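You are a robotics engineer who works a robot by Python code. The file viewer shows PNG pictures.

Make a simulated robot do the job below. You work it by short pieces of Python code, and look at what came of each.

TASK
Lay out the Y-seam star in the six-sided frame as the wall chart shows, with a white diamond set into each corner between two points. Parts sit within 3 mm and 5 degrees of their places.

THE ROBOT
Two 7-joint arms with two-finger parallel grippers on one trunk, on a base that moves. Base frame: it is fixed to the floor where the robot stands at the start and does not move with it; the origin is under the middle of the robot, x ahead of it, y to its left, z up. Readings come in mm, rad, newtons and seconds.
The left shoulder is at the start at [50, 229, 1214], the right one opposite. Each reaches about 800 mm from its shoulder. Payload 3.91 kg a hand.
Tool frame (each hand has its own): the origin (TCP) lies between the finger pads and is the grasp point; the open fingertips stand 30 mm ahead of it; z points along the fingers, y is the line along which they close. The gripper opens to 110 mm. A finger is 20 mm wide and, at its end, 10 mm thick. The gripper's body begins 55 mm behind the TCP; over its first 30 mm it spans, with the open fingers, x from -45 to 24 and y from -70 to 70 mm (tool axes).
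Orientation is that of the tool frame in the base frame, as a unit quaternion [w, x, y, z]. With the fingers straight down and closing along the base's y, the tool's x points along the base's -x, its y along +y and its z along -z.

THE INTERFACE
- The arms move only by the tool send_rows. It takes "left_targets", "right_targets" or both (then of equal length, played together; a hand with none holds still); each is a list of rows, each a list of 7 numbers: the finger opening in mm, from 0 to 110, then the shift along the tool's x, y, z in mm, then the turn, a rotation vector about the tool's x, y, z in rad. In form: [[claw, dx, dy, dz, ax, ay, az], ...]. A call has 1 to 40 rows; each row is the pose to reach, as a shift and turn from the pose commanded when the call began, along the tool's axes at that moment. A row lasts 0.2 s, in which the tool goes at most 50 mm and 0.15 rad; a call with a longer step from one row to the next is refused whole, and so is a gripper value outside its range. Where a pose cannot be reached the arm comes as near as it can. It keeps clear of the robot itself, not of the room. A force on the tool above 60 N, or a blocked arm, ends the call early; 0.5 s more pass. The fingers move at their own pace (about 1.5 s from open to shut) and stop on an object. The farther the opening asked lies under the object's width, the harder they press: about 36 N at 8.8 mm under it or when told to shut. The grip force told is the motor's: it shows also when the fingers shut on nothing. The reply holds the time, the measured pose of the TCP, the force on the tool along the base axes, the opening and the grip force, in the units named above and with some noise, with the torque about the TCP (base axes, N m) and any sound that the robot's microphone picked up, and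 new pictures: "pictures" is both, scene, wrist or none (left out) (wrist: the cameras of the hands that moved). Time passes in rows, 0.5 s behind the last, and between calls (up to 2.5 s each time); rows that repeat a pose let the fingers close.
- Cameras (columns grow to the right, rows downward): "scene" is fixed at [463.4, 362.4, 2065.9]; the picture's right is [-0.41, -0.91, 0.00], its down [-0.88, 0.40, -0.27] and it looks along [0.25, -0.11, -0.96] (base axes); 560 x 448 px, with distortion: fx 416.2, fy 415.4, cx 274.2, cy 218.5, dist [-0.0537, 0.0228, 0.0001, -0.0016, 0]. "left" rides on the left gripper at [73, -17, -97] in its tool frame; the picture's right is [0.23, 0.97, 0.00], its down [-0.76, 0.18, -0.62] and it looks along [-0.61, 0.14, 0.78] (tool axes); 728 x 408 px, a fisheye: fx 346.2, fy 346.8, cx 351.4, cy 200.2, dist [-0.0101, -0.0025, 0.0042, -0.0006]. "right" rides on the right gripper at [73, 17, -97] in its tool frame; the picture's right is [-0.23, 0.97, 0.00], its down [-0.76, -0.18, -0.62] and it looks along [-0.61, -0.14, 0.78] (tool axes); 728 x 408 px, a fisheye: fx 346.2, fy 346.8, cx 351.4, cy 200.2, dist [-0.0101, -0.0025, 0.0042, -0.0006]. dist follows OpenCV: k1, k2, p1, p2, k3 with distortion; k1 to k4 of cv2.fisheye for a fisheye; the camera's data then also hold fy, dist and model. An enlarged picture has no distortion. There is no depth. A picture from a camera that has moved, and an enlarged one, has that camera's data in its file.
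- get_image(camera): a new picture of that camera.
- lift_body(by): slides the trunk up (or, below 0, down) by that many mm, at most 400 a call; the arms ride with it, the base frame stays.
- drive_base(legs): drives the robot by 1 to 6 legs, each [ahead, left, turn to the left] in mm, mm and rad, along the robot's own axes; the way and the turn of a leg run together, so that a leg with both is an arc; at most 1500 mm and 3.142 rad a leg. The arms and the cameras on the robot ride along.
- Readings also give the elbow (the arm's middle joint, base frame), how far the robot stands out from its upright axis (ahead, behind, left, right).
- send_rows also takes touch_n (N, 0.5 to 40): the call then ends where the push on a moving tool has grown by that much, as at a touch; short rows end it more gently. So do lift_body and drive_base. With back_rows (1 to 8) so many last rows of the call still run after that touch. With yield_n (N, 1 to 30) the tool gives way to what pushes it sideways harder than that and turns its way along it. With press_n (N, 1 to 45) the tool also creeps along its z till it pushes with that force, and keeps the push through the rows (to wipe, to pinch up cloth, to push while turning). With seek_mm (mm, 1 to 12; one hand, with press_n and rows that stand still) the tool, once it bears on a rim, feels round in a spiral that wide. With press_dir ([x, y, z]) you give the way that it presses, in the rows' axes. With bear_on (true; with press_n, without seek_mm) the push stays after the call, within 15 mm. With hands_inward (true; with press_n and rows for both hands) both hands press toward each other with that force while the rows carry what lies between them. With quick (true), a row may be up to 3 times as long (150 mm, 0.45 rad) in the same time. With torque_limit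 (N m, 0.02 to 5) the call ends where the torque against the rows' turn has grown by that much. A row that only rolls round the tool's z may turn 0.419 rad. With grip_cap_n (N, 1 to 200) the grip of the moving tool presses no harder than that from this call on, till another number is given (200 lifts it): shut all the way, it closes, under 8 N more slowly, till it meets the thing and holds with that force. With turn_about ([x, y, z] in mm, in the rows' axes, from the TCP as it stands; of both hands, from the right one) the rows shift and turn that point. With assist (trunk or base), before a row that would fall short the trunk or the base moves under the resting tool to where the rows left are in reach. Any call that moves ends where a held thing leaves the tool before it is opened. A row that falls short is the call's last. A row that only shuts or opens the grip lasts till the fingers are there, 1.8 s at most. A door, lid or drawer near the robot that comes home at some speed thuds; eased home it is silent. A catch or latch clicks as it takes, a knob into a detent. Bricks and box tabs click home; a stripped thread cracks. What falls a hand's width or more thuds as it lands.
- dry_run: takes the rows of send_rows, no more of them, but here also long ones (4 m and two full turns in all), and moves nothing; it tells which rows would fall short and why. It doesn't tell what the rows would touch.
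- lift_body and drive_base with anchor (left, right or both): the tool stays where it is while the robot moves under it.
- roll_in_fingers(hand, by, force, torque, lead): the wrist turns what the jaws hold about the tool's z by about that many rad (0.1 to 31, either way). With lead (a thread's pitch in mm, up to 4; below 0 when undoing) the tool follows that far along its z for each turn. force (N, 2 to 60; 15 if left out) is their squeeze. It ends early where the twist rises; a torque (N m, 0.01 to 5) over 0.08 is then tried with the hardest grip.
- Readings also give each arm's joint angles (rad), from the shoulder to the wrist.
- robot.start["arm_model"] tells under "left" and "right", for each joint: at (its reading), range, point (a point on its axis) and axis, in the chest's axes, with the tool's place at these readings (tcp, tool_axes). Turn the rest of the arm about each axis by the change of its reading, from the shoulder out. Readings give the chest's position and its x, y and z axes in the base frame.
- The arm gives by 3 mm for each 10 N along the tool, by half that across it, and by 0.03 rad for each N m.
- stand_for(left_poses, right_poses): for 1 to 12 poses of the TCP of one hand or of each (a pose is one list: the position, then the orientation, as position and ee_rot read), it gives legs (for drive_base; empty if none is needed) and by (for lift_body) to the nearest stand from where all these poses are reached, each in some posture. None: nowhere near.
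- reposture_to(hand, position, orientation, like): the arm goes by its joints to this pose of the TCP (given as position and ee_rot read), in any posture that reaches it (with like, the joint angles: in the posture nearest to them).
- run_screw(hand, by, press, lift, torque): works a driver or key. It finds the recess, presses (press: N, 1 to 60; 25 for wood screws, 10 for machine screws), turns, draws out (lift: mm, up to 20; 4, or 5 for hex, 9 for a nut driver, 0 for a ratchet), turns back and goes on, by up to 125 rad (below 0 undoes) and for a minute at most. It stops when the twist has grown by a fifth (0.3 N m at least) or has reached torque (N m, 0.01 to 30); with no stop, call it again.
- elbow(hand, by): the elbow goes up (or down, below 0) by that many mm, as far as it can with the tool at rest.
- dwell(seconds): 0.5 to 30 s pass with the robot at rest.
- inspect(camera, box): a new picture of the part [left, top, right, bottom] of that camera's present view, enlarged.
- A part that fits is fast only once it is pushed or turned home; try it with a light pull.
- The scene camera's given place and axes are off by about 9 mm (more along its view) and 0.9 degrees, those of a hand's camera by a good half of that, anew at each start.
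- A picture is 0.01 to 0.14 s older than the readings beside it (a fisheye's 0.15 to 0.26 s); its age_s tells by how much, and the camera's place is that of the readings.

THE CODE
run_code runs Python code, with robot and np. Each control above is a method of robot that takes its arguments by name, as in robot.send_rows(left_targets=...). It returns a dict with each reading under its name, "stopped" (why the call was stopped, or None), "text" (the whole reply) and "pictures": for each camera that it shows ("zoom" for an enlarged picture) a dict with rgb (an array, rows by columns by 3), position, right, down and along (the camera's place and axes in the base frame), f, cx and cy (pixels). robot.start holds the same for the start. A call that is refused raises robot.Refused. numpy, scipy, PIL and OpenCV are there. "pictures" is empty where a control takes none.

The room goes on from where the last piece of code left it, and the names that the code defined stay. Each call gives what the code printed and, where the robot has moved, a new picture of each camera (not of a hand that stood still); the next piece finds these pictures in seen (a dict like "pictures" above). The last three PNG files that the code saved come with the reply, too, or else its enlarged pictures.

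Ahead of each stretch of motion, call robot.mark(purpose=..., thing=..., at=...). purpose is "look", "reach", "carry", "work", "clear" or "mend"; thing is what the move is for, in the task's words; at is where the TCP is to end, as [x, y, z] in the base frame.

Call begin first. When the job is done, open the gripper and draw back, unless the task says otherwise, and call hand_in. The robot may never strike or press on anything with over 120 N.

Request:
begin()

```text
The code runs in /workdir/runs/start0.
time: 0.0
left_position: [446.8, 367.3, 1193.0]
left_ee_rot: [-0.001, 0.001, 1.0, 0.0]
left_force: [-0.3, -0.1, -0.6]
left_torque: [-0.01, -0.02, -0.01]
left_finger_gap: 109.9
left_grasp_force: 0.1
left_joint angles: [-0.532, 2.215, 0.653, 1.604, 2.115, -1.567, 0.403]
left_elbow: [162.0, 468.3, 1375.8]
right_position: [412.9, -51.8, 1148.5]
right_ee_rot: [0.0, 0.0, 1.0, 0.0]
right_force: [0.1, -0.2, 0.2]
right_torque: [0.01, 0.0, 0.0]
right_finger_gap: 110.0
right_grasp_force: 0.1
right_joint angles: [1.597, 0.365, -1.199, 1.74, -1.478, 1.941, -1.744]
right_elbow: [345.8, -322.7, 1227.7]
trunk travel left (down, up): [-434.0, 69.0]
robot x, y, heading: [-2.4, -2.8, 0.002]
stands out: [491.0, 295.0, 541.0, 386.0]
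chest position: [0.1, -1.2, 1213.4]
chest axes: [[1.0, 0.0, 0.0], [0.0, 1.0, 0.0], [0.0, 0.0, 1.0]]
at 0 s; pictures: scene, right, left
```

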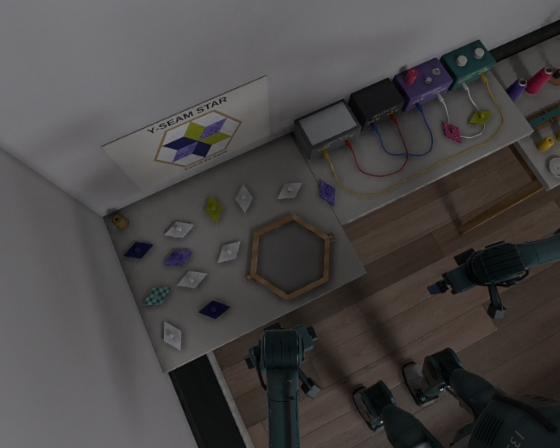

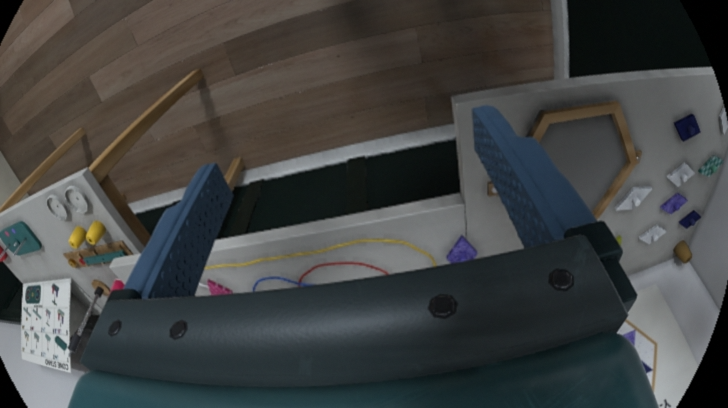

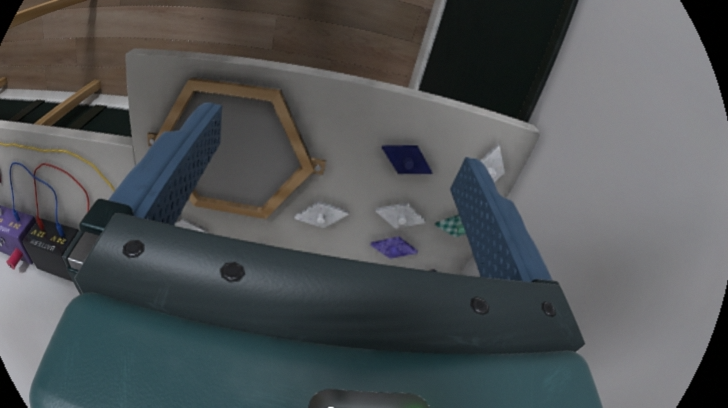

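```python
from PIL import Image
import cv2
def sv(rgb,name,gain=1.0):
    Image.fromarray(np.clip(rgb.astype(float)*gain,0,255).astype(np.uint8)).save(name)
r=robot.inspect(camera='scene',box=[140,85,260,185]); p=r['pictures']['zoom']; print(r['text']); print({k:(v if k!='rgb' else v.shape) for k,v in p.items()})
sv(p['rgb'],'a.png',1.6)
r=robot.inspect(camera='scene',box=[100,170,370,380]); p=r['pictures']['zoom'];sv(p['rgb'],'b.png',1.8)
print({k:(v if k!='rgb' else v.shape) for k,v in p.items()})
print(robot.start.keys())
for c,p in robot.start['pictures'].items(): print(c,{k:(v if k!='rgb' else v.shape) for k,v in p.items()})
print(robot.start['arm_model'])
```

```text
4.39 times; it has an f, cx and cy of its own
{'position': array([ 463.4,  362.4, 2065.9]), 'right': array([-0.412 , -0.9112,  0.    ]), 'down': array([-0.877 ,  0.3966, -0.2712]), 'along': array([ 0.2471, -0.1117, -0.9625]), 'f': 1827.2, 'cx': 608.0, 'cy': 592.7, 'age_s': 0.063, 'rgb': (445, 560, 3)}
{'position': array([ 463.4,  362.4, 2065.9]), 'right': array([-0.412 , -0.9112,  0.    ]), 'down': array([-0.877 ,  0.3966, -0.2712]), 'along': array([ 0.2471, -0.1117, -0.9625]), 'f': 852.2, 'cx': 361.2, 'cy': 104.8, 'age_s': 0.063, 'rgb': (445, 560, 3)}
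dict_keys(['stopped', 'text', 'time', 'left_position', 'left_ee_rot', 'left_force', 'left_torque', 'left_finger_gap', 'left_grasp_force', 'left_joint angles', 'left_elbow', 'right_position', 'right_ee_rot', 'right_force', 'right_torque', 'right_finger_gap', 'right_grasp_force', 'right_joint angles', 'right_elbow', 'trunk travel left (down, up)', 'robot x, y, heading', 'stands out', 'chest position', 'chest axes', 'pictures', 'arm_model'])
scene {'position': array([ 463.4,  362.4, 2065.9]), 'right': array([-0.412 , -0.9112,  0.    ]), 'down': array([-0.877 ,  0.3966, -0.2712]), 'along': array([ 0.2471, -0.1117, -0.9625]), 'f': 416.2, 'cx': 274.2, 'cy': 218.5, 'fy': 415.4, 'dist': array([-0.0537,  0.0228,  0.0001, -0.0016,  0.    ]), 'model': 'radial', 'age_s': 0.063, 'rgb': (448, 560, 3)}
right {'position': array([ 341.5,  -33. , 1245.3]), 'right': array([2.271e-01, 9.738e-01, 2.000e-04]), 'down': array([ 0.7613, -0.1777,  0.6236]), 'along': array([ 0.6074, -0.1414, -0.7817]), 'f': 346.2, 'cx': 351.4, 'cy': 200.2, 'fy': 346.8, 'dist': array([-0.0101, -0.0025,  0.0042, -0.0006]), 'model': 'fisheye', 'age_s': 0.24, 'rgb': (408, 728, 3)}
left {'position': array([ 373.7,  350.5, 1290.4]), 'right': array([-2.279e-01,  9.736e-01,  8.000e-04]), 'down': array([0.7614, 0.1777, 0.6235]), 'along': array([ 0.607 ,  0.1427, -0.7818]), 'f': 346.2, 'cx': 351.4, 'cy': 200.2, 'fy': 346.8, 'dist': array([-0.0101, -0.0025,  0.0042, -0.0006]), 'model': 'fisheye', 'age_s': 0.201, 'rgb': (408, 728, 3)}
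{'left': {'at': [-0.53267, 2.215, 0.65258, 1.60396, 2.11447, -1.56818, 0.40265], 'range': [[-1.15192, 2.96706], [-0.40143, 2.56563], [-2.56563, 2.56563], [0.03491, 2.51327], [-2.86234, 2.86234], [-2.00713, 2.00713], [-3.00197, 3.00197]], 'point': [[50.0, 164.6, 0.0], [50.0, 229.0, 0.0], [78.4, 303.4, 48.1], [163.2, 469.6, 160.7], [258.2, 447.8, 170.8], [446.0, 368.0, 170.3], [446.0, 368.0, 115.3]], 'axis': [[0.0, -1.0, 0.0], [0.8615, 0.0, -0.5078], [-0.305, -0.7996, -0.5173], [0.2006, 0.4771, -0.8556], [-0.9204, 0.3911, 0.0023], [-0.3911, -0.9204, -0.0002], [-0.0004, -0.0001, 1.0]], 'slides': [False, False, False, False, False, False, False], 'tcp': [446.1, 368.0, -19.7], 'tool_axes': [[-1.0, -0.0009, -0.0004], [-0.0009, 1.0, 0.0001], [0.0004, 0.0001, -1.0]]}, 'right': {'at': [1.5968, 0.36442, -1.19956, 1.74097, -1.4776, 1.94098, -1.74306], 'range': [[-1.15192, 2.96706], [-0.40143, 2.56563], [-2.56563, 2.56563], [0.03491, 2.51327], [-2.86234, 2.86234], [-2.00713, 2.00713], [-3.00197, 3.00197]], 'point': [[50.0, -164.6, 0.0], [50.0, -229.0, 0.0], [136.9, -262.1, 2.3], [346.0, -322.1, 14.9], [380.8, -238.0, 51.4], [413.4, -50.6, 125.2], [413.4, -50.6, 70.2]], 'axis': [[0.0, -1.0, 0.0], [0.026, 0.0, -0.9997], [0.934, -0.3564, 0.0242], [-0.1534, -0.339, 0.9282], [0.1597, 0.9185, 0.3618], [-0.9852, 0.1713, 0.0], [0.0001, 0.0001, -1.0]], 'slides': [False, False, False, False, False, False, False], 'tcp': [413.4, -50.6, -64.8], 'tool_axes': [[-1.0, 0.0, -0.0001], [0.0, 1.0, 0.0001], [0.0001, 0.0001, -1.0]]}}
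at 0 s; pictures: a.png, b.png
```

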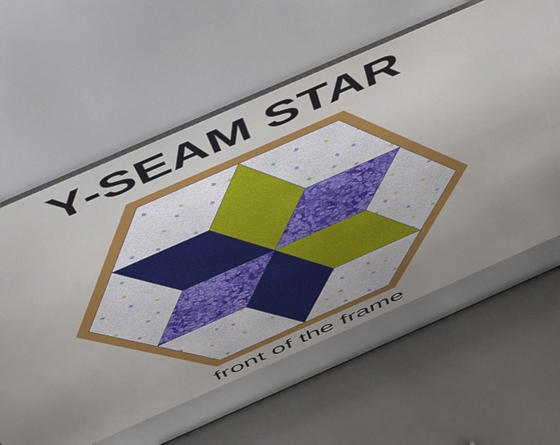

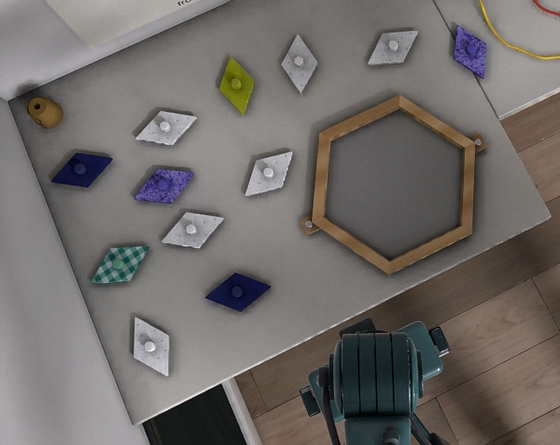

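```python
Z={}
def zoom(cam,box,name,gain=1.8,up=2):
    r=robot.inspect(camera=cam,box=box); p=r['pictures']['zoom']; Z[name]=p
    im=cv2.resize(p['rgb'],None,fx=up,fy=up,interpolation=cv2.INTER_CUBIC)
    sv(im,name+'.png',gain); print(name,r['text'],p['f'],p['cx'],p['cy'],p['rgb'].shape); return p
zoom('scene',[410,60,540,164],'a')
zoom('scene',[235,200,355,310],'b')
zoom('scene',[150,100,245,176],'c')
```

```text
a 4.11 times; it has an f, cx and cy of its own 1709.9 -562.6 670.5 (445, 560, 3)
b 4.02 times; it has an f, cx and cy of its own 1673.7 195.4 74.7 (445, 560, 3)
c 5.78 times; it has an f, cx and cy of its own 2406.6 725.8 691.8 (445, 560, 3)
at 0 s; pictures: a.png, b.png, c.png
```

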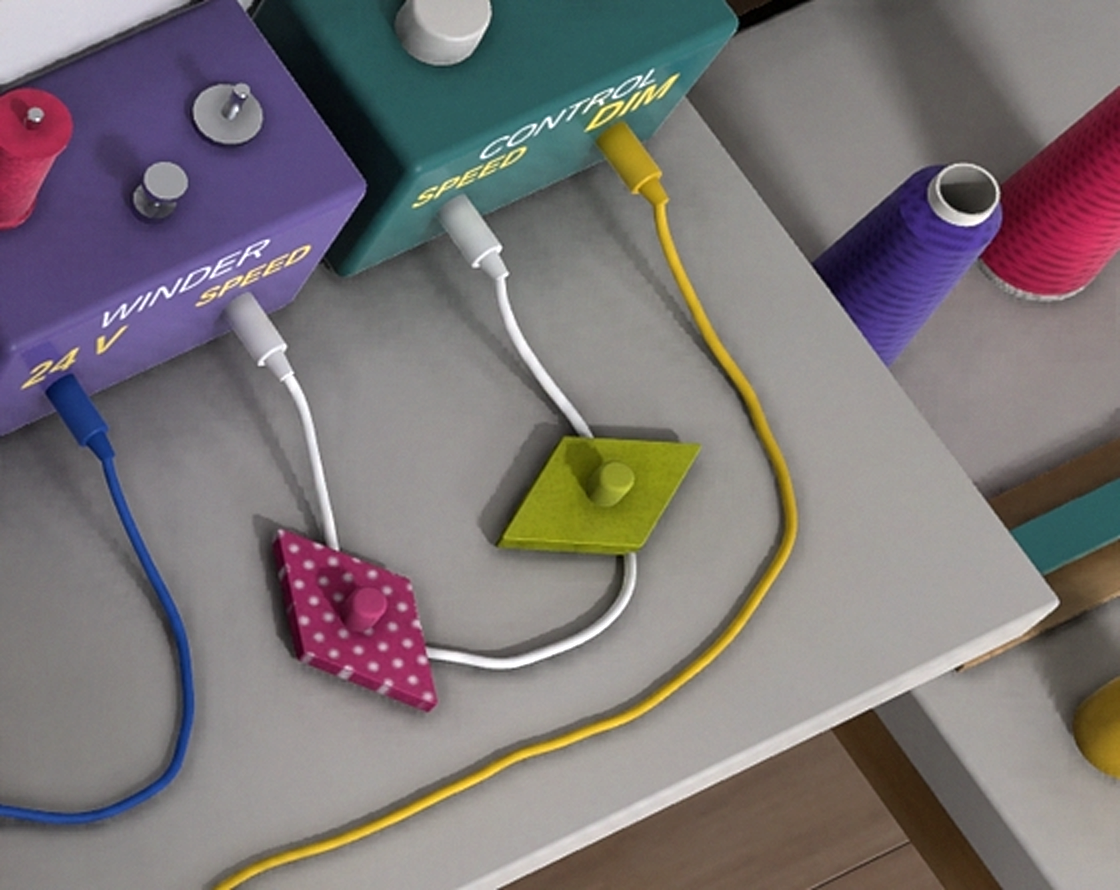

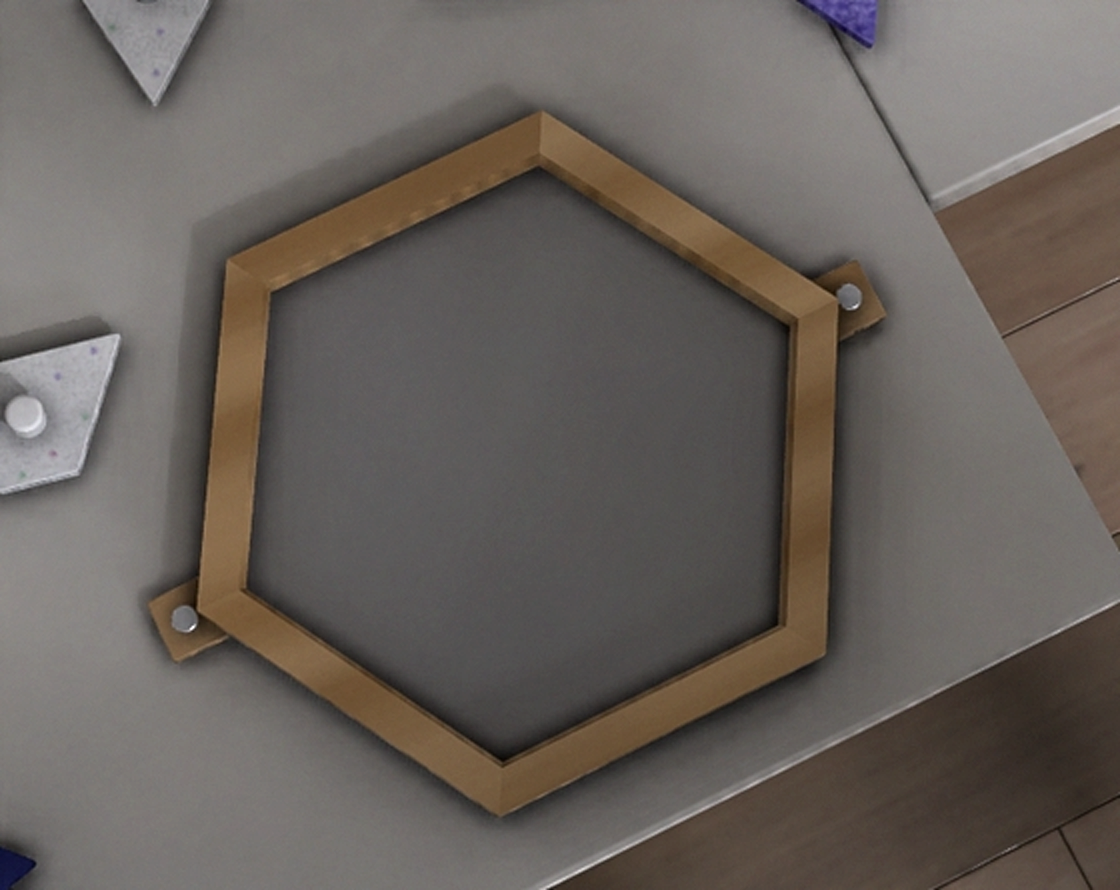

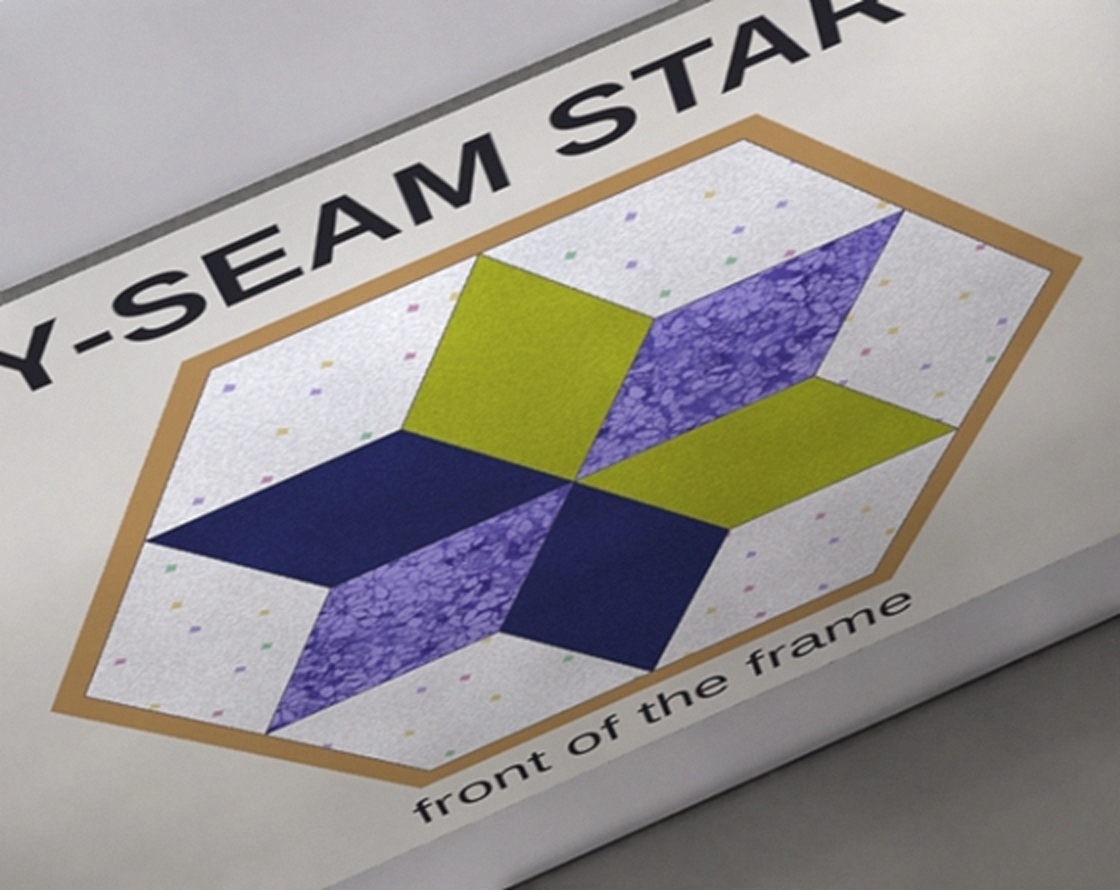

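```python
zoom('scene',[110,200,215,295],'d')
zoom('scene',[130,265,245,360],'e')
zoom('scene',[195,165,345,275],'f')
```

```text
d 4.64 times; it has an f, cx and cy of its own 1931.3 801.1 86.7 (445, 560, 3)
e 4.61 times; it has an f, cx and cy of its own 1919.4 682.8 -215.1 (445, 560, 3)
f 3.72 times; it has an f, cx and cy of its own 1549.7 295.3 217.1 (445, 560, 3)
at 0 s; pictures: d.png, e.png, f.png
```

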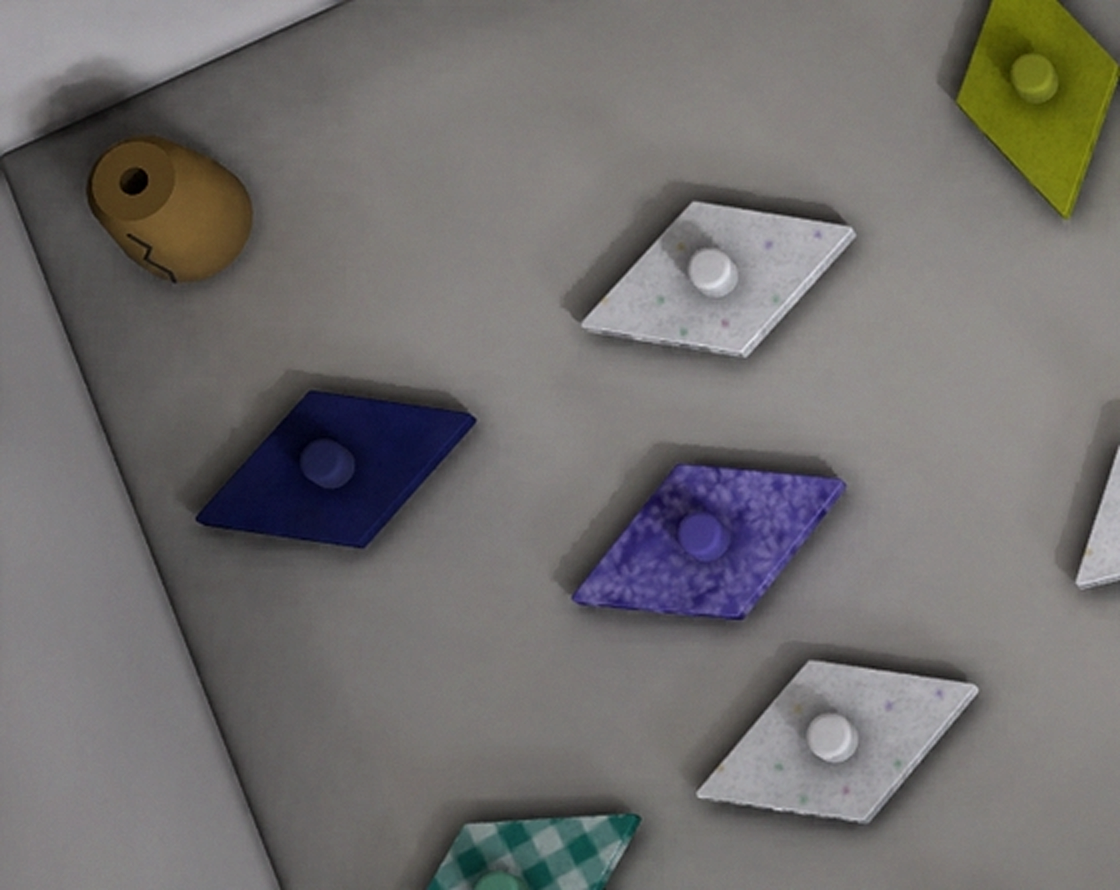

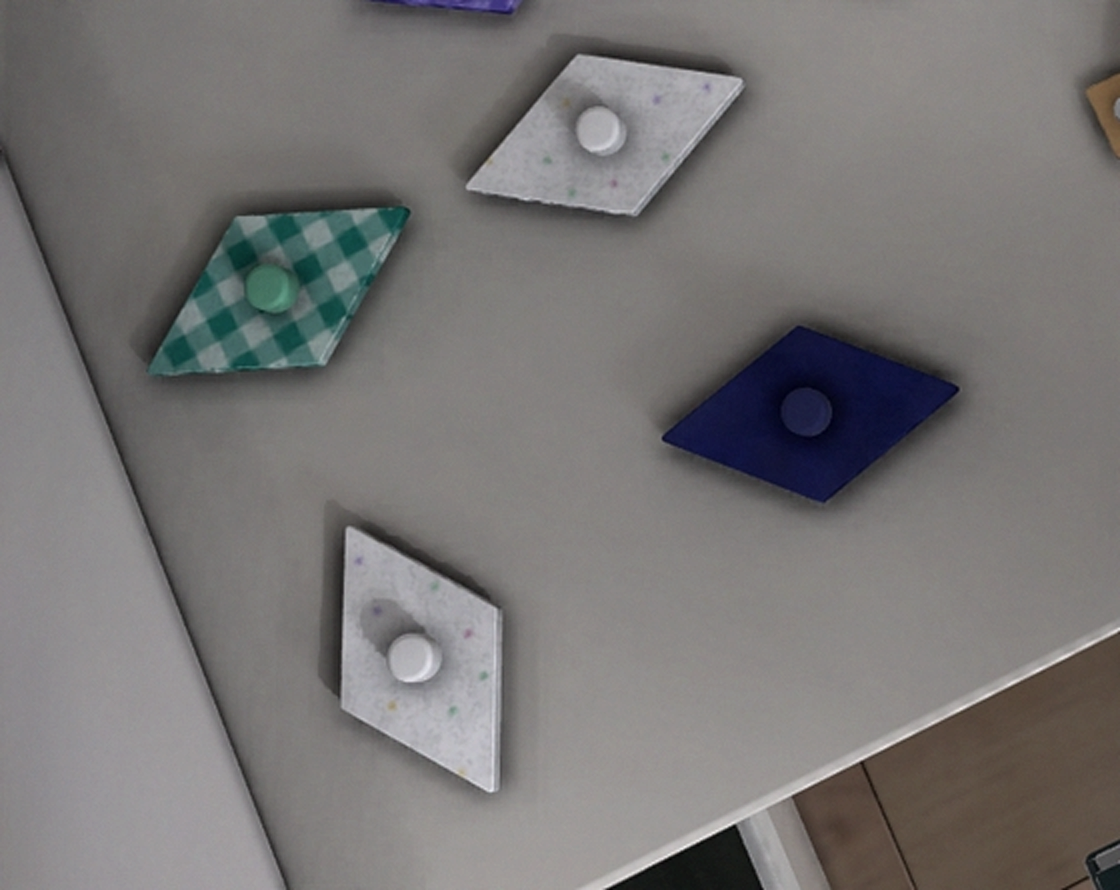

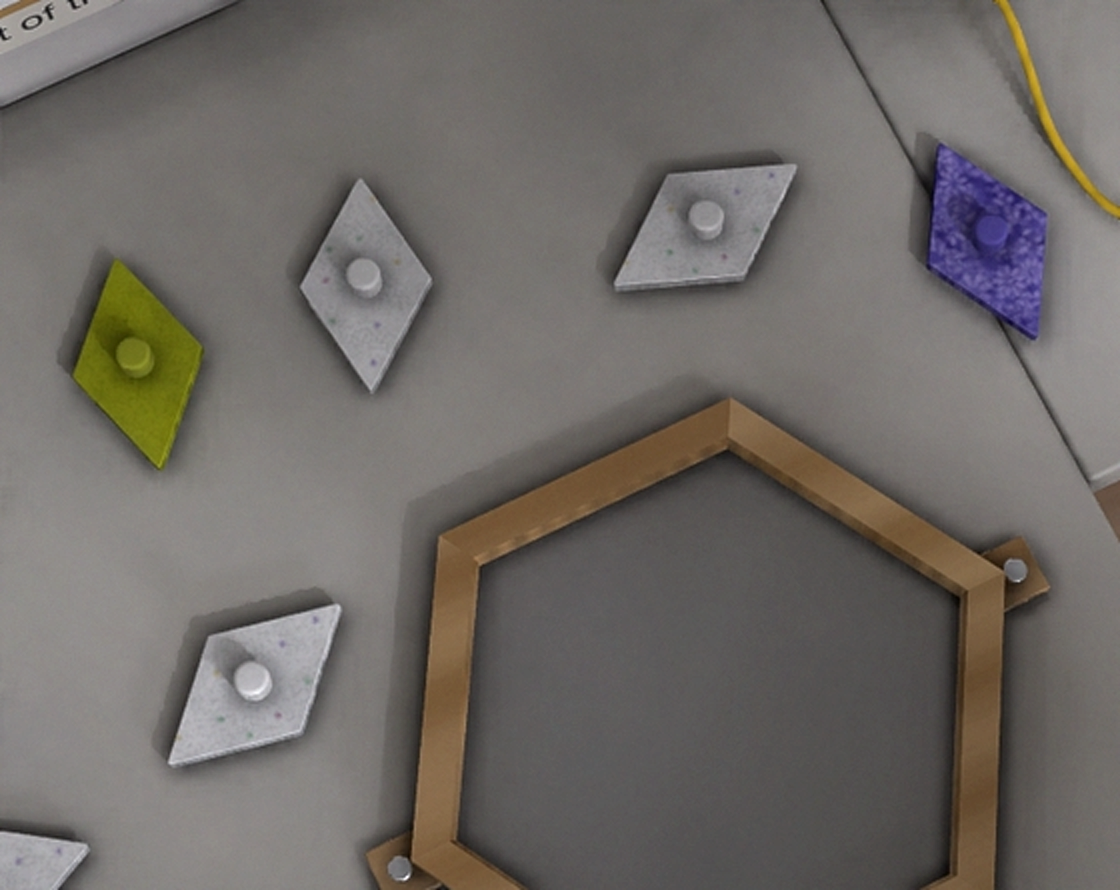

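```python
zoom('left',[120,40,360,240],'g',1.3,1.5)
zoom('left',[280,125,520,275],'h',1.3,1.5)
zoom('right',[440,60,728,280],'i',1.5,1.5)
```

```text
g 2.32 times; it has an f, cx and cy of its own 804.7 706.3 552.8 (728, 728, 3)
h 2.79 times; it has an f, cx and cy of its own 965.9 205.3 364.6 (728, 728, 3)
i 0.49 times; it has an f, cx and cy of its own 169.7 363.9 363.9 (728, 728, 3)
at 0 s; pictures: g.png, h.png, i.png
```

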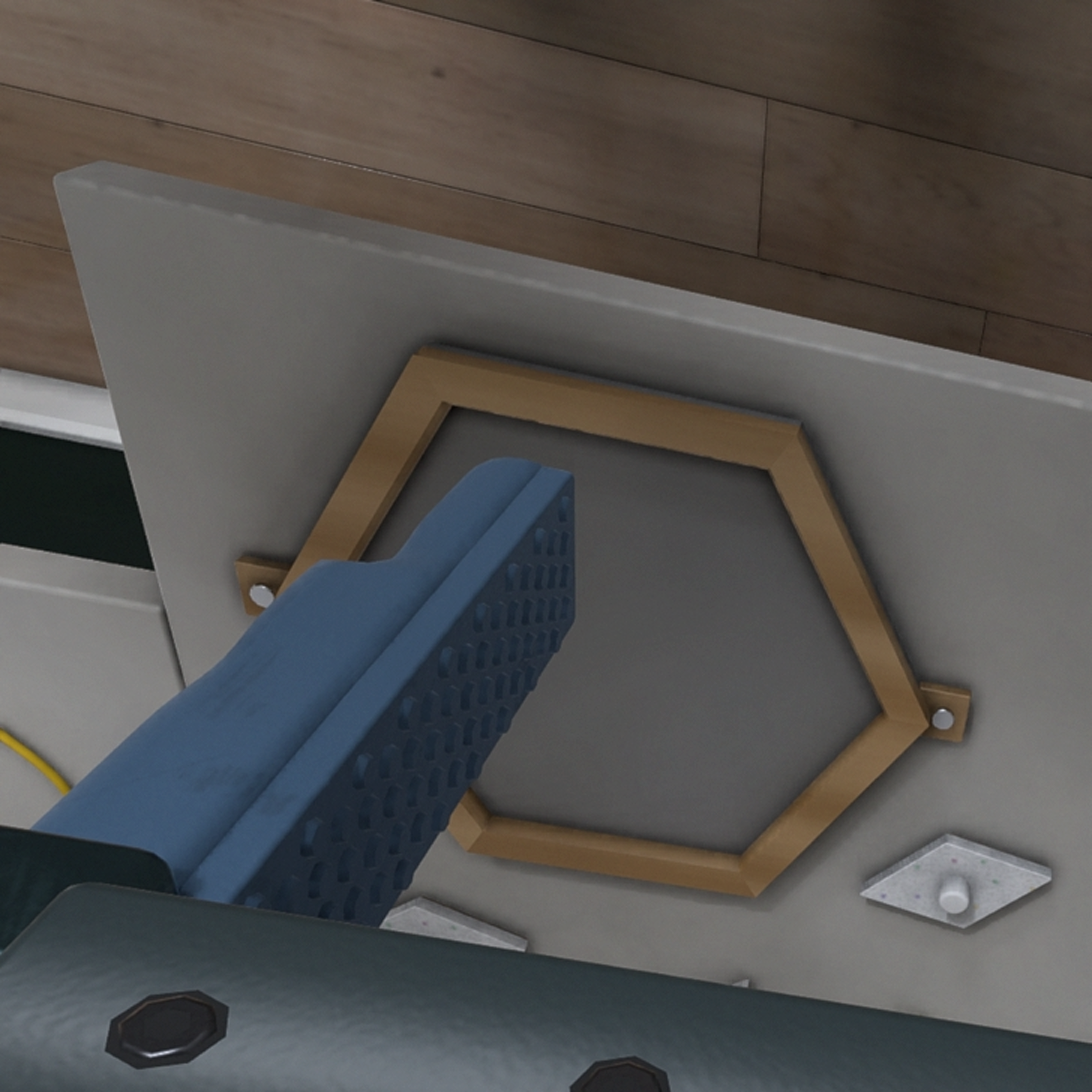

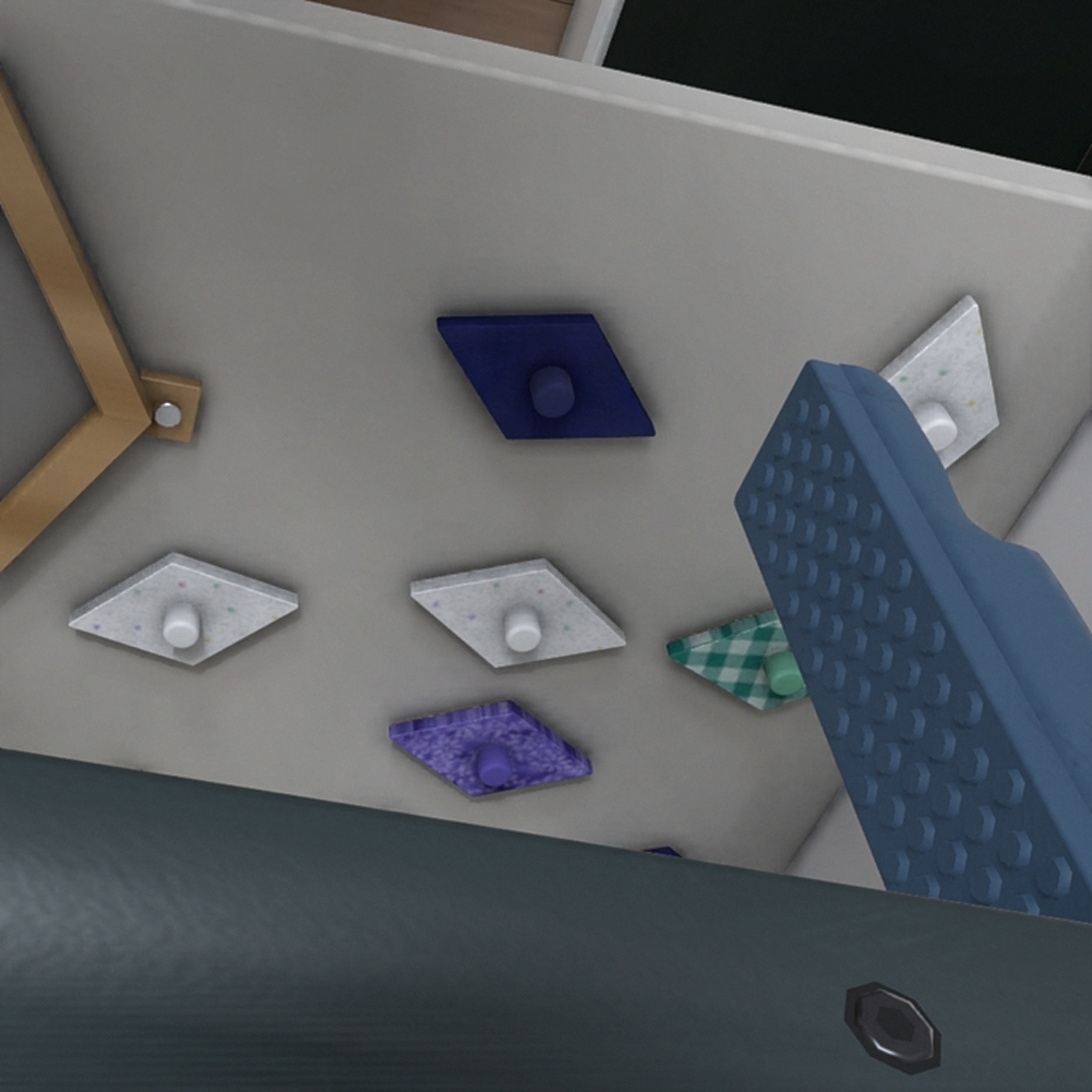

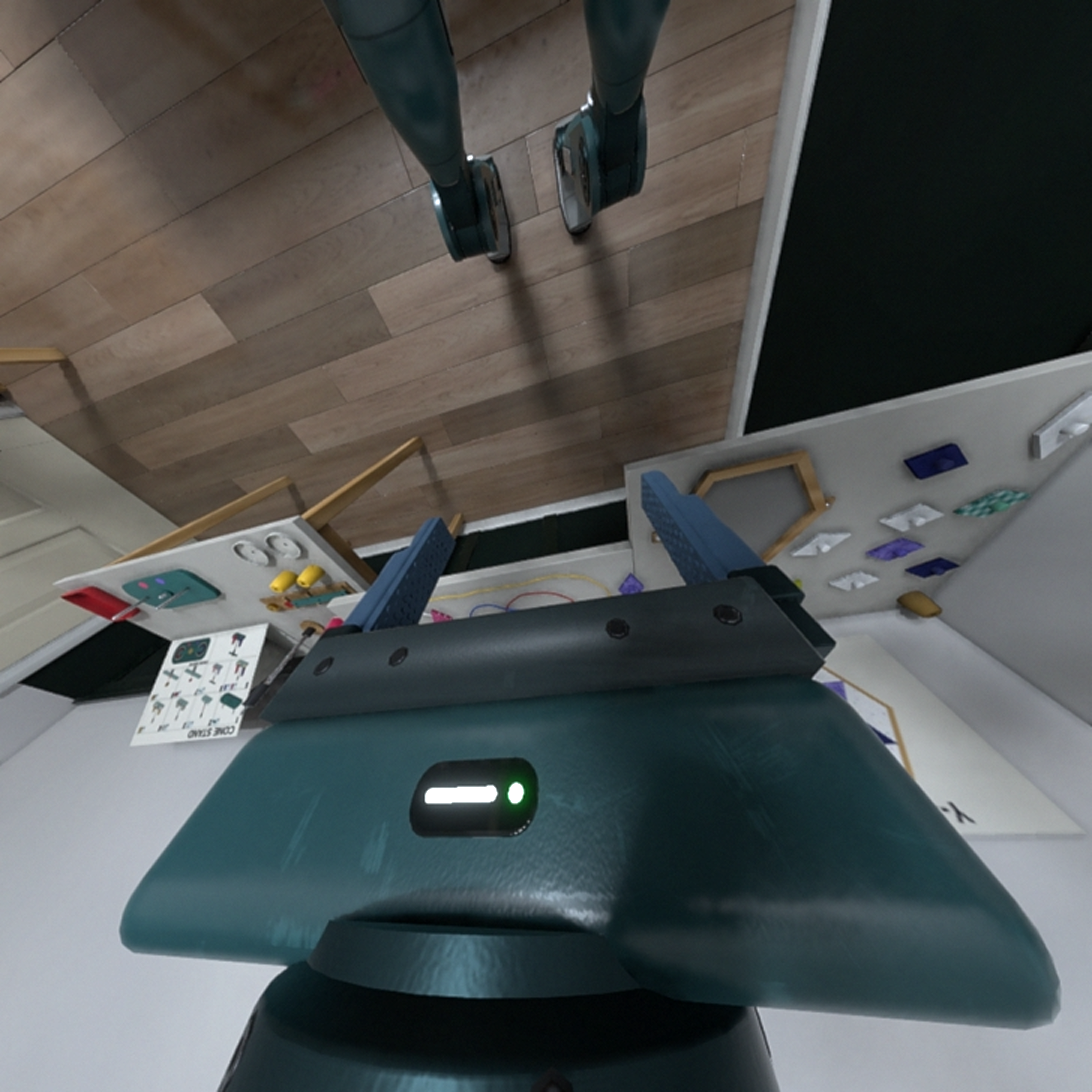

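```python
from scipy.spatial.transform import Rotation as Rot
from scipy.optimize import least_squares
np.set_printoptions(precision=2,suppress=True,linewidth=160)
def camR(p):
    R=np.stack([p['right'],p['down'],p['along']],1).astype(float)
    u,s,vt=np.linalg.svd(R); return u@vt
def ray(p,uv,up=1):
    u=(uv[0]+.5)/up-.5; v=(uv[1]+.5)/up-.5
    if 'dist' in p:
        K=np.array([[p['f'],0,p['cx']],[0,p['fy'],p['cy']],[0,0,1.]])
        pt=np.array([[[u,v]]],float)
        x,y=(cv2.fisheye.undistortPoints(pt,K,np.array(p['dist'])) if p['model']=='fisheye' else cv2.undistortPoints(pt,K,np.array(p['dist'])))[0,0]
    else: x=(u-p['cx'])/p['f']; y=(v-p['cy'])/p['f']
    d=camR(p)@np.array([x,y,1.]); return np.array(p['position'],float),d/np.linalg.norm(d)
def onz(p,uv,z,up=1):
    o,d=ray(p,uv,up); return o+d*(z-o[2])/d[2]
def proj(p,X):
    X=np.atleast_2d(np.array(X,float)); c=(X-p['position'])@camR(p)
    if 'dist' in p:
        K=np.array([[p['f'],0,p['cx']],[0,p['fy'],p['cy']],[0,0,1.]])
        if p['model']=='fisheye': return cv2.fisheye.projectPoints(c[None],np.zeros(3),np.zeros(3),K,np.array(p['dist']))[0][0]
        return cv2.projectPoints(c,np.zeros(3),np.zeros(3),K,np.array(p['dist']))[0][:,0]
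    return c[:,:2]/c[:,2:]*p['f']+[p['cx'],p['cy']]
def tri(rays):
    A=np.zeros((3,3));b=np.zeros(3)
    for o,d in rays:
        M=np.eye(3)-np.outer(d,d);A+=M;b+=M@o
    X=np.linalg.solve(A,b)
    return X,[round(float(np.linalg.norm(np.cross(X-o,d))),1) for o,d in rays]
print('screwL',tri([ray(Z['b'],(184,619),2),ray(Z['g'],(943,719),1.5)]))
print('screwR',tri([ray(Z['b'],(849,296),2),ray(Z['g'],(261,595),1.5)]))
print('navy knob',tri([ray(Z['e'],(805,411),2),ray(Z['h'],(552,398),1.5)]))
print('white knob',tri([ray(Z['e'],(598,128),2),ray(Z['h'],(523,637),1.5)]))
print('white tip',tri([ray(Z['e'],(467,187),2),ray(Z['h'],(626,644),1.5)]))
print('white tip',tri([ray(Z['e'],(577,55),2),ray(Z['h'],(497,668),1.5)]))
print('navy tip',tri([ray(Z['e'],(662,438),2),ray(Z['h'],(655,435),1.5)]))
print('frame outer',tri([ray(Z['b'],(227,261),2),ray(Z['g'],(755,896),1.5)]))
for k in 'ghi': print({a:b for a,b in Z[k].items() if a!='rgb'})
zoom('right',[520,90,660,230],'i',1.5,1.5)
zoom('right',[600,100,728,260],'j',1.5,1.5)
```

```text
screwL (array([638.81, 364.27, 892.95]), [1.5, 1.5])
screwR (array([652.93,  98.44, 872.94]), [5.0, 5.0])
navy knob (array([595.14, 483.27, 906.7 ]), [2.2, 2.2])
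white knob (array([699.71, 509.64, 898.96]), [2.3, 2.3])
white tip (array([701.99, 553.04, 889.09]), [3.2, 3.2])
white tip (array([725.09, 508.76, 889.42]), [2.1, 2.1])
navy tip (array([607.32, 525.67, 894.97]), [3.1, 3.1])
frame outer (array([751.88, 298.89, 890.06]), [1.7, 1.7])
{'position': array([ 373.7,  350.5, 1290.4]), 'right': array([-0.23,  0.97,  0.  ]), 'down': array([0.76, 0.18, 0.62]), 'along': array([ 0.61,  0.14, -0.78]), 'f': 804.7, 'cx': 706.3, 'cy': 552.8, 'age_s': 0.201}
{'position': array([ 373.7,  350.5, 1290.4]), 'right': array([-0.23,  0.97,  0.  ]), 'down': array([0.76, 0.18, 0.62]), 'along': array([ 0.61,  0.14, -0.78]), 'f': 965.9, 'cx': 205.3, 'cy': 364.6, 'age_s': 0.201}
{'position': array([ 341.5,  -33. , 1245.3]), 'right': array([0.23, 0.97, 0.  ]), 'down': array([ 0.76, -0.18,  0.62]), 'along': array([ 0.61, -0.14, -0.78]), 'f': 169.7, 'cx': 363.9, 'cy': 363.9, 'age_s': 0.24}
i 2.64 times; it has an f, cx and cy of its own 913.4 -486.5 524.9 (728, 728, 3)
j 0.85 times; it has an f, cx and cy of its own 295.8 93.7 634.1 (728, 728, 3)
at 0 s; pictures: i.png, j.png
```

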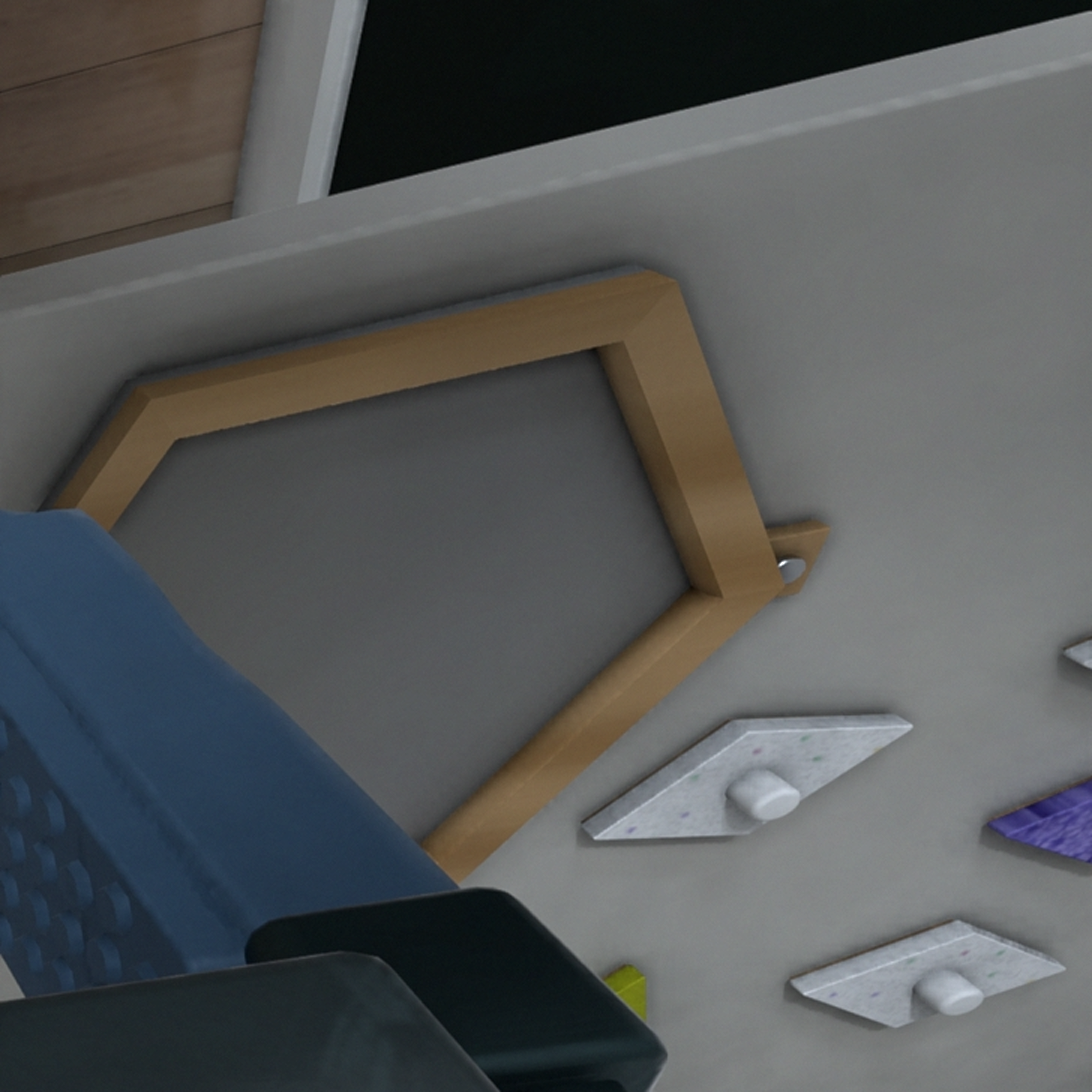

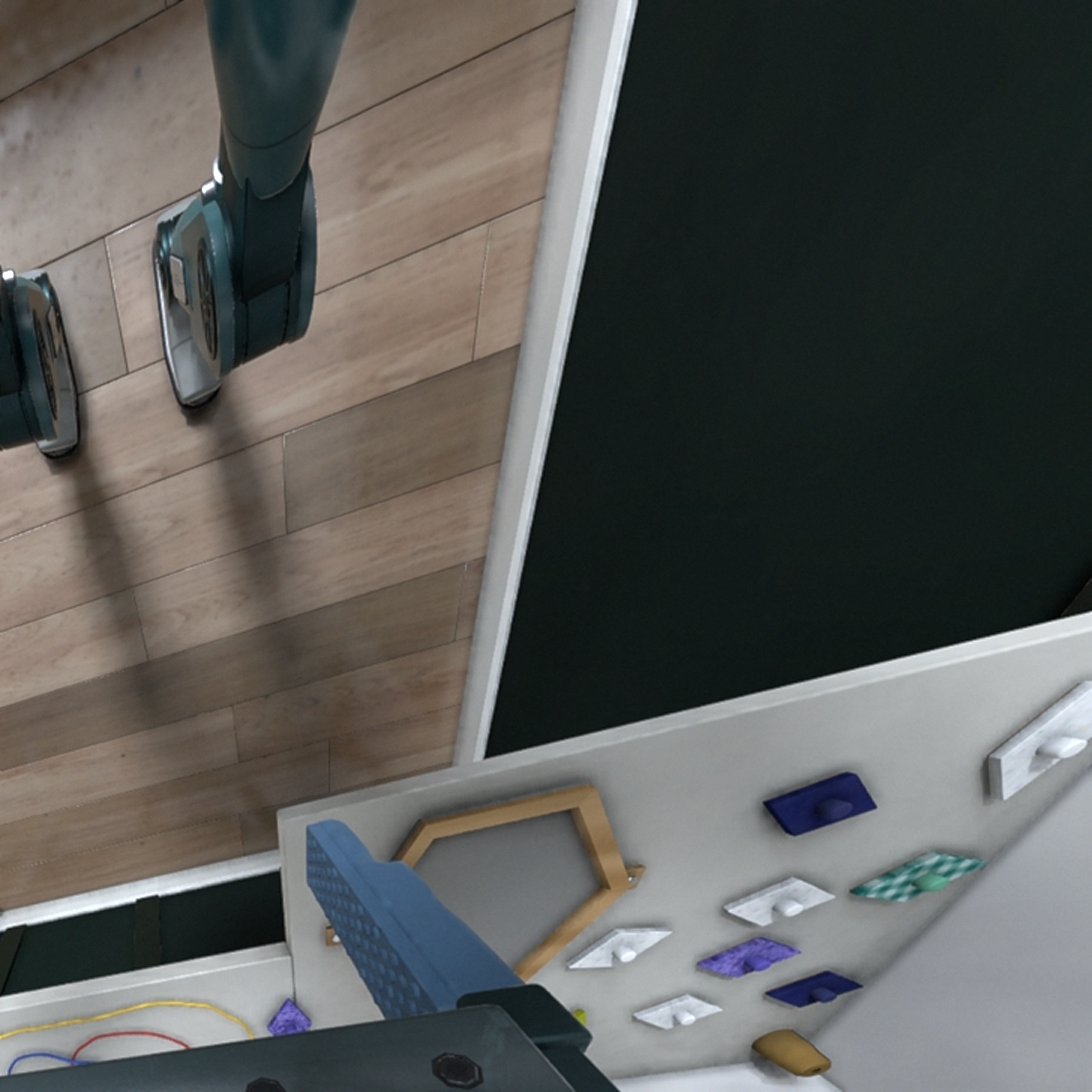

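```python
S0=robot.start['pictures']['scene']
for n,uv in dict(tFL=(165,371),tFR=(367,272),tBL=(103,217),tBR=(293,132),t2FL=(342,225),t2FR=(534,131),lime2=(480,117),pink=(451,133),purple2=(327,192),vase=(121,222),box1=(308,160),box4=(494,72)).items(): print(n,onz(S0,uv,878))
# manual top-face corners: acute, obtuse, acute, obtuse
obs={
'W1':{'e':[(347,526),(498,608),(494,792),(341,707)],'h':[None,None,(977,306),(999,424)]},
'N1':{'e':[(662,438),(799,326),(958,388),(823,502)],'h':[(655,435),(507,439),(438,329),(594,324)]},
'W2':{'e':[(467,187),(577,55),(741,78),(633,213)],'h':[(626,644),(497,668),(412,593),(546,570)]},
'P1':{'d':[(572,597),(678,464),(841,479),(738,614)],'h':[(592,773),(471,798),(390,737),(511,713)]},
'N2':{'d':[(196,518),(310,390),(470,413),(358,542)]},
'W3':{'d':[(582,323),(693,201),(851,226),(742,351)],'i':[(1064,968),(897,1027),(802,993),(968,933)]},
'W4':{'f':[(168,762),(208,635),(338,603),(301,731)],'h':[(298,606),(195,666),(70,625),(174,564)],'i':[(913,726),(756,833),(594,839),(750,731)],'g':[(1052,879),(964,929),(861,894),(948,843)]},
'L1':{'f':[(116,260),(200,346),(159,465),(73,375)]},
'W5':{'f':[(360,178),(431,277),(371,387),(300,285)]},
'W6':{'f':[(615,286),(667,173),(796,164),(744,276)]},
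'P2':{'f':[(939,143),(1048,212),(1038,335),(927,264)]},
}
UP=dict(a=2,b=2,c=2,d=2,e=2,f=2,g=1.5,h=1.5,i=1.5,j=1.5)
kn={'W1':{'e':(411,658)},'N1':{'e':(805,411),'h':(552,398)},'W2':{'e':(598,128),'h':(523,637)},'W4':{'f':(251,679),'h':(181,634),'i':(777,803),'g':(955,901)},'W3':{'d':(710,268),'i':(964,1000)}}
# frame corners, order: k*60deg from +y corner, CCW: L, frontL, frontR, R, backR, backL
fo={'b':[(197,609),(501,816),(827,654),(838,299),(542,111),(227,261)],'g':[(931,726),(798,436),(416,361),None,(468,852),(755,896)],'i':[(785,588),(677,281),(150,398),None,None,None]}
fi={'b':[(245,589),(503,767),(785,627),(796,319),(540,152),(267,284)],'g':[(884,713),(770,470),(442,402),None,(488,824),(741,863)],'i':[(722,598),(624,343),(175,439),None,None,None]}
camof=dict(a='scene',b='scene',c='scene',d='scene',e='scene',f='scene',g='left',h='left',i='right',j='right')
def corr(p,e):
    q=dict(p); R=camR(p); R2=R@Rot.from_rotvec(e[3:]).as_matrix()
    q['position']=np.array(p['position'])+R@e[:3]; q['right'],q['down'],q['along']=R2.T; return q
def dia(x,y,th,z,a,b):
    c,s=np.cos(th),np.sin(th)
    L=np.array([[a,0],[0,-b],[-a,0],[0,b]])
    return np.c_[x+L[:,0]*c-L[:,1]*s,y+L[:,0]*s+L[:,1]*c,np.full(4,z)]
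def hexa(x,y,th,z,R):
    a=th+np.pi/2+np.arange(6)*np.pi/3
    return np.c_[x+R*np.cos(a),y+R*np.sin(a),np.full(6,z)]
names=list(obs)
x0=[]
for n in names:
    k=list(obs[n])[0]; P=np.array([onz(Z[k],uv,886,UP[k]) for uv in obs[n][k]]); d=P[0]-P[2]
    x0+=[*P.mean(0)[:2],np.arctan2(d[1],d[0])]
x0=np.r_[np.zeros(18),886,43,25,900, 645,232,0,890,122,105,x0]
def res(x):
    E=dict(scene=x[:6],left=x[6:12],right=x[12:18]); zt,a,b,zk=x[18:22]; F=x[22:28]; r=[]
    C={k:corr(Z[k],E[camof[k]]) for k in 'bdefghi'}
    def add(k,P,uvs):
        for X,uv in zip(P,uvs):
            if uv is not None: r.extend((proj(C[k],X)[0]-((np.array(uv)+.5)/UP[k]-.5))/0.8)
    for i,n in enumerate(names):
        q=x[28+3*i:31+3*i]
        for k,uvs in obs[n].items(): add(k,dia(*q,zt,a,b),uvs)
        for k,uv in kn.get(n,{}).items(): add(k,[[q[0],q[1],zk]],[uv])
    for k in fo: add(k,hexa(*F[:4],F[4]),fo[k]); add(k,hexa(*F[:4],F[5]),fi[k])
    r.extend(x[:3]/[5,5,9]);r.extend(x[3:6]/0.009)
    for o in (6,12): r.extend(x[o:o+3]/3);r.extend(x[o+3:o+6]/0.005)
    return np.array(r)
s=least_squares(res,x0,x_scale='jac',loss='soft_l1',f_scale=2); x=s.x; sd=np.sqrt(np.diag(np.linalg.inv(s.jac.T@s.jac)))
print('rms',np.sqrt(np.mean(s.fun**2)),np.abs(s.fun).max())
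for o in (0,6,12): print(x[o:o+3],np.degrees(x[o+3:o+6]),sd[o:o+3],np.degrees(sd[o+3:o+6]))
print(x[18:28],sd[18:28],np.degrees(x[24]))
for i,n in enumerate(names): print(n,x[28+3*i:30+3*i],np.degrees(x[30+3*i])%180)
X1=x.copy()
```

```text
tFL [498.19 671.06 878.  ]
tFR [512.69  47.39 878.  ]
tBL [983.41 688.69 878.  ]
tBR [1003.03   53.14  878.  ]
t2FL [667.49  49.98 878.  ]
t2FR [ 690.41 -661.43  878.  ]
lime2 [ 805.33 -525.02  878.  ]
pink [ 794.52 -406.84  878.  ]
purple2 [778.58  44.62 878.  ]
vase [946.21 644.07 878.  ]
box1 [896.91  51.6  878.  ]
box4 [ 931.05 -662.67  878.  ]
rms 1.096763346685177 5.96731942213701
[-0.89 -2.29  3.27] [ 0.32 -0.41  0.59] [3.98 4.23 6.37] [0.22 0.21 0.22]
[ 0.02  1.03 -5.24] [ 0.08  0.24 -0.39] [2.5  2.26 3.06] [0.13 0.18 0.18]
[ 0.58 -1.86  3.74] [-0.03 -0.73  0.03] [2.65 2.39 3.02] [0.16 0.19 0.19]
[866.17  45.37  26.66 876.8  659.54 233.65   0.02 872.26 129.15 112.1 ] [4.85 0.4  0.25 4.78 3.8  2.54 0.   4.76 1.08 0.94] 1.1860568990392781
W1 [595.15 628.85] 7.760746366167567
N1 [612.41 494.38] 75.04312768401999
W2 [718.55 520.06] 87.12361941844435
P1 [794.9  533.34] 89.65283757658615
N2 [866.5  632.73] 87.08456253945054
W3 [873.36 499.72] 86.28735562672777
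W4 [747.79 390.97] 109.78315425683061
L1 [890.09 381.88] 168.71672699241927
W5 [882.19 284.18] 159.1020565851539
W6 [845.76 147.88] 100.33311092305058
P2 [791.72  45.83] 179.39187192139474
at 0 s; pictures: none, as the robot has not moved
```

```python
E=dict(scene=X1[:6].copy(),left=X1[6:12].copy(),right=X1[12:18].copy())
Sc=corr(S0,E['scene'])
for n,uv in dict(tFL=(165,371),tFR=(367,272),tBL=(103,217),tBR=(293,132),t2FL=(342,225),t2FR=(534,131),lime2=(480,117),pink=(451,133),purple2=(327,192),vase=(121,222),box1=(308,160),box4=(494,72)).items(): print(n,onz(Sc,uv,858))
for k,uv in (('e',(286,888)),('e',(2,150)),('d',(282,888)),('d',(3,157)),('d',(345,1))): print('wall',onz(corr(Z[k],E['scene']),uv,858,2))
zoom('left',[290,185,352,247],'k',1.3,1.3)
zoom('right',[612,180,656,220],'l',1.5,1.3)
zoom('right',[596,92,650,170],'m',1.7,1.3)
def Rtool(yaw):
    return Rot.from_euler('z',yaw,degrees=True).as_matrix()@np.diag([-1.,1,-1])
def quat(R):
    q=Rot.from_matrix(R).as_quat(); return [float(q[3]),float(q[0]),float(q[1]),float(q[2])]
def pose(x,y,z,yaw=0): return [x,y,z]+quat(Rtool(yaw))
LP=[pose(595,629,897,90),pose(866,633,897,90),pose(890,382,897),pose(882,284,897),pose(660,234,897),pose(590,234,897)]
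RP=[pose(820,-540,900),pose(792,46,897),pose(637,194,897)]
print(robot.stand_for(left_poses=LP,right_poses=RP))
print(robot.stand_for(left_poses=LP))
print(robot.stand_for(right_poses=RP))
```

```text
tFL [515.42 683.27 858.  ]
tFR [524.9   50.09 858.  ]
tBL [1010.94  698.49  858.  ]
tBR [1023.91   50.75  858.  ]
t2FL [682.04  51.08 858.  ]
t2FR [ 698.67 -667.03  858.  ]
lime2 [ 816.5  -531.52  858.  ]
pink [ 806.7  -412.23  858.  ]
purple2 [794.97  44.48 858.  ]
vase [972.34 653.1  858.  ]
box1 [915.6  50.3 858. ]
box4 [ 942.75 -672.11  858.  ]
wall [551.06 690.51 858.  ]
wall [795.09 695.23 858.  ]
wall [750.01 693.94 858.  ]
wall [1011.9   698.31  858.  ]
wall [1015.39  578.62  858.  ]
k 7.84 times; it has an f, cx and cy of its own 2715.7 606.5 237.7 (728, 728, 3)
l 7.42 times; it has an f, cx and cy of its own 2570.1 -2428.7 366.2 (728, 728, 3)
m 5.47 times; it has an f, cx and cy of its own 1894.7 -1634.7 892.1 (728, 728, 3)
{'stopped': None, 'text': 'legs: None\nby: None', 'legs': None, 'by': None, 'pictures': {}}
{'stopped': None, 'text': 'legs: [[375.0, 225.0, 0.0]]\nby: 0.0', 'legs': [[375.0, 225.0, 0.0]], 'by': 0.0, 'pictures': {}}
{'stopped': None, 'text': 'legs: [[375.0, 0.0, 0.0], [0.0, 0.0, 0.262]]\nby: 0.0', 'legs': [[375.0, 0.0, 0.0], [0.0, 0.0, 0.262]], 'by': 0.0, 'pictures': {}}
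at 0 s; pictures: scene, k.png, l.png, m.png
```

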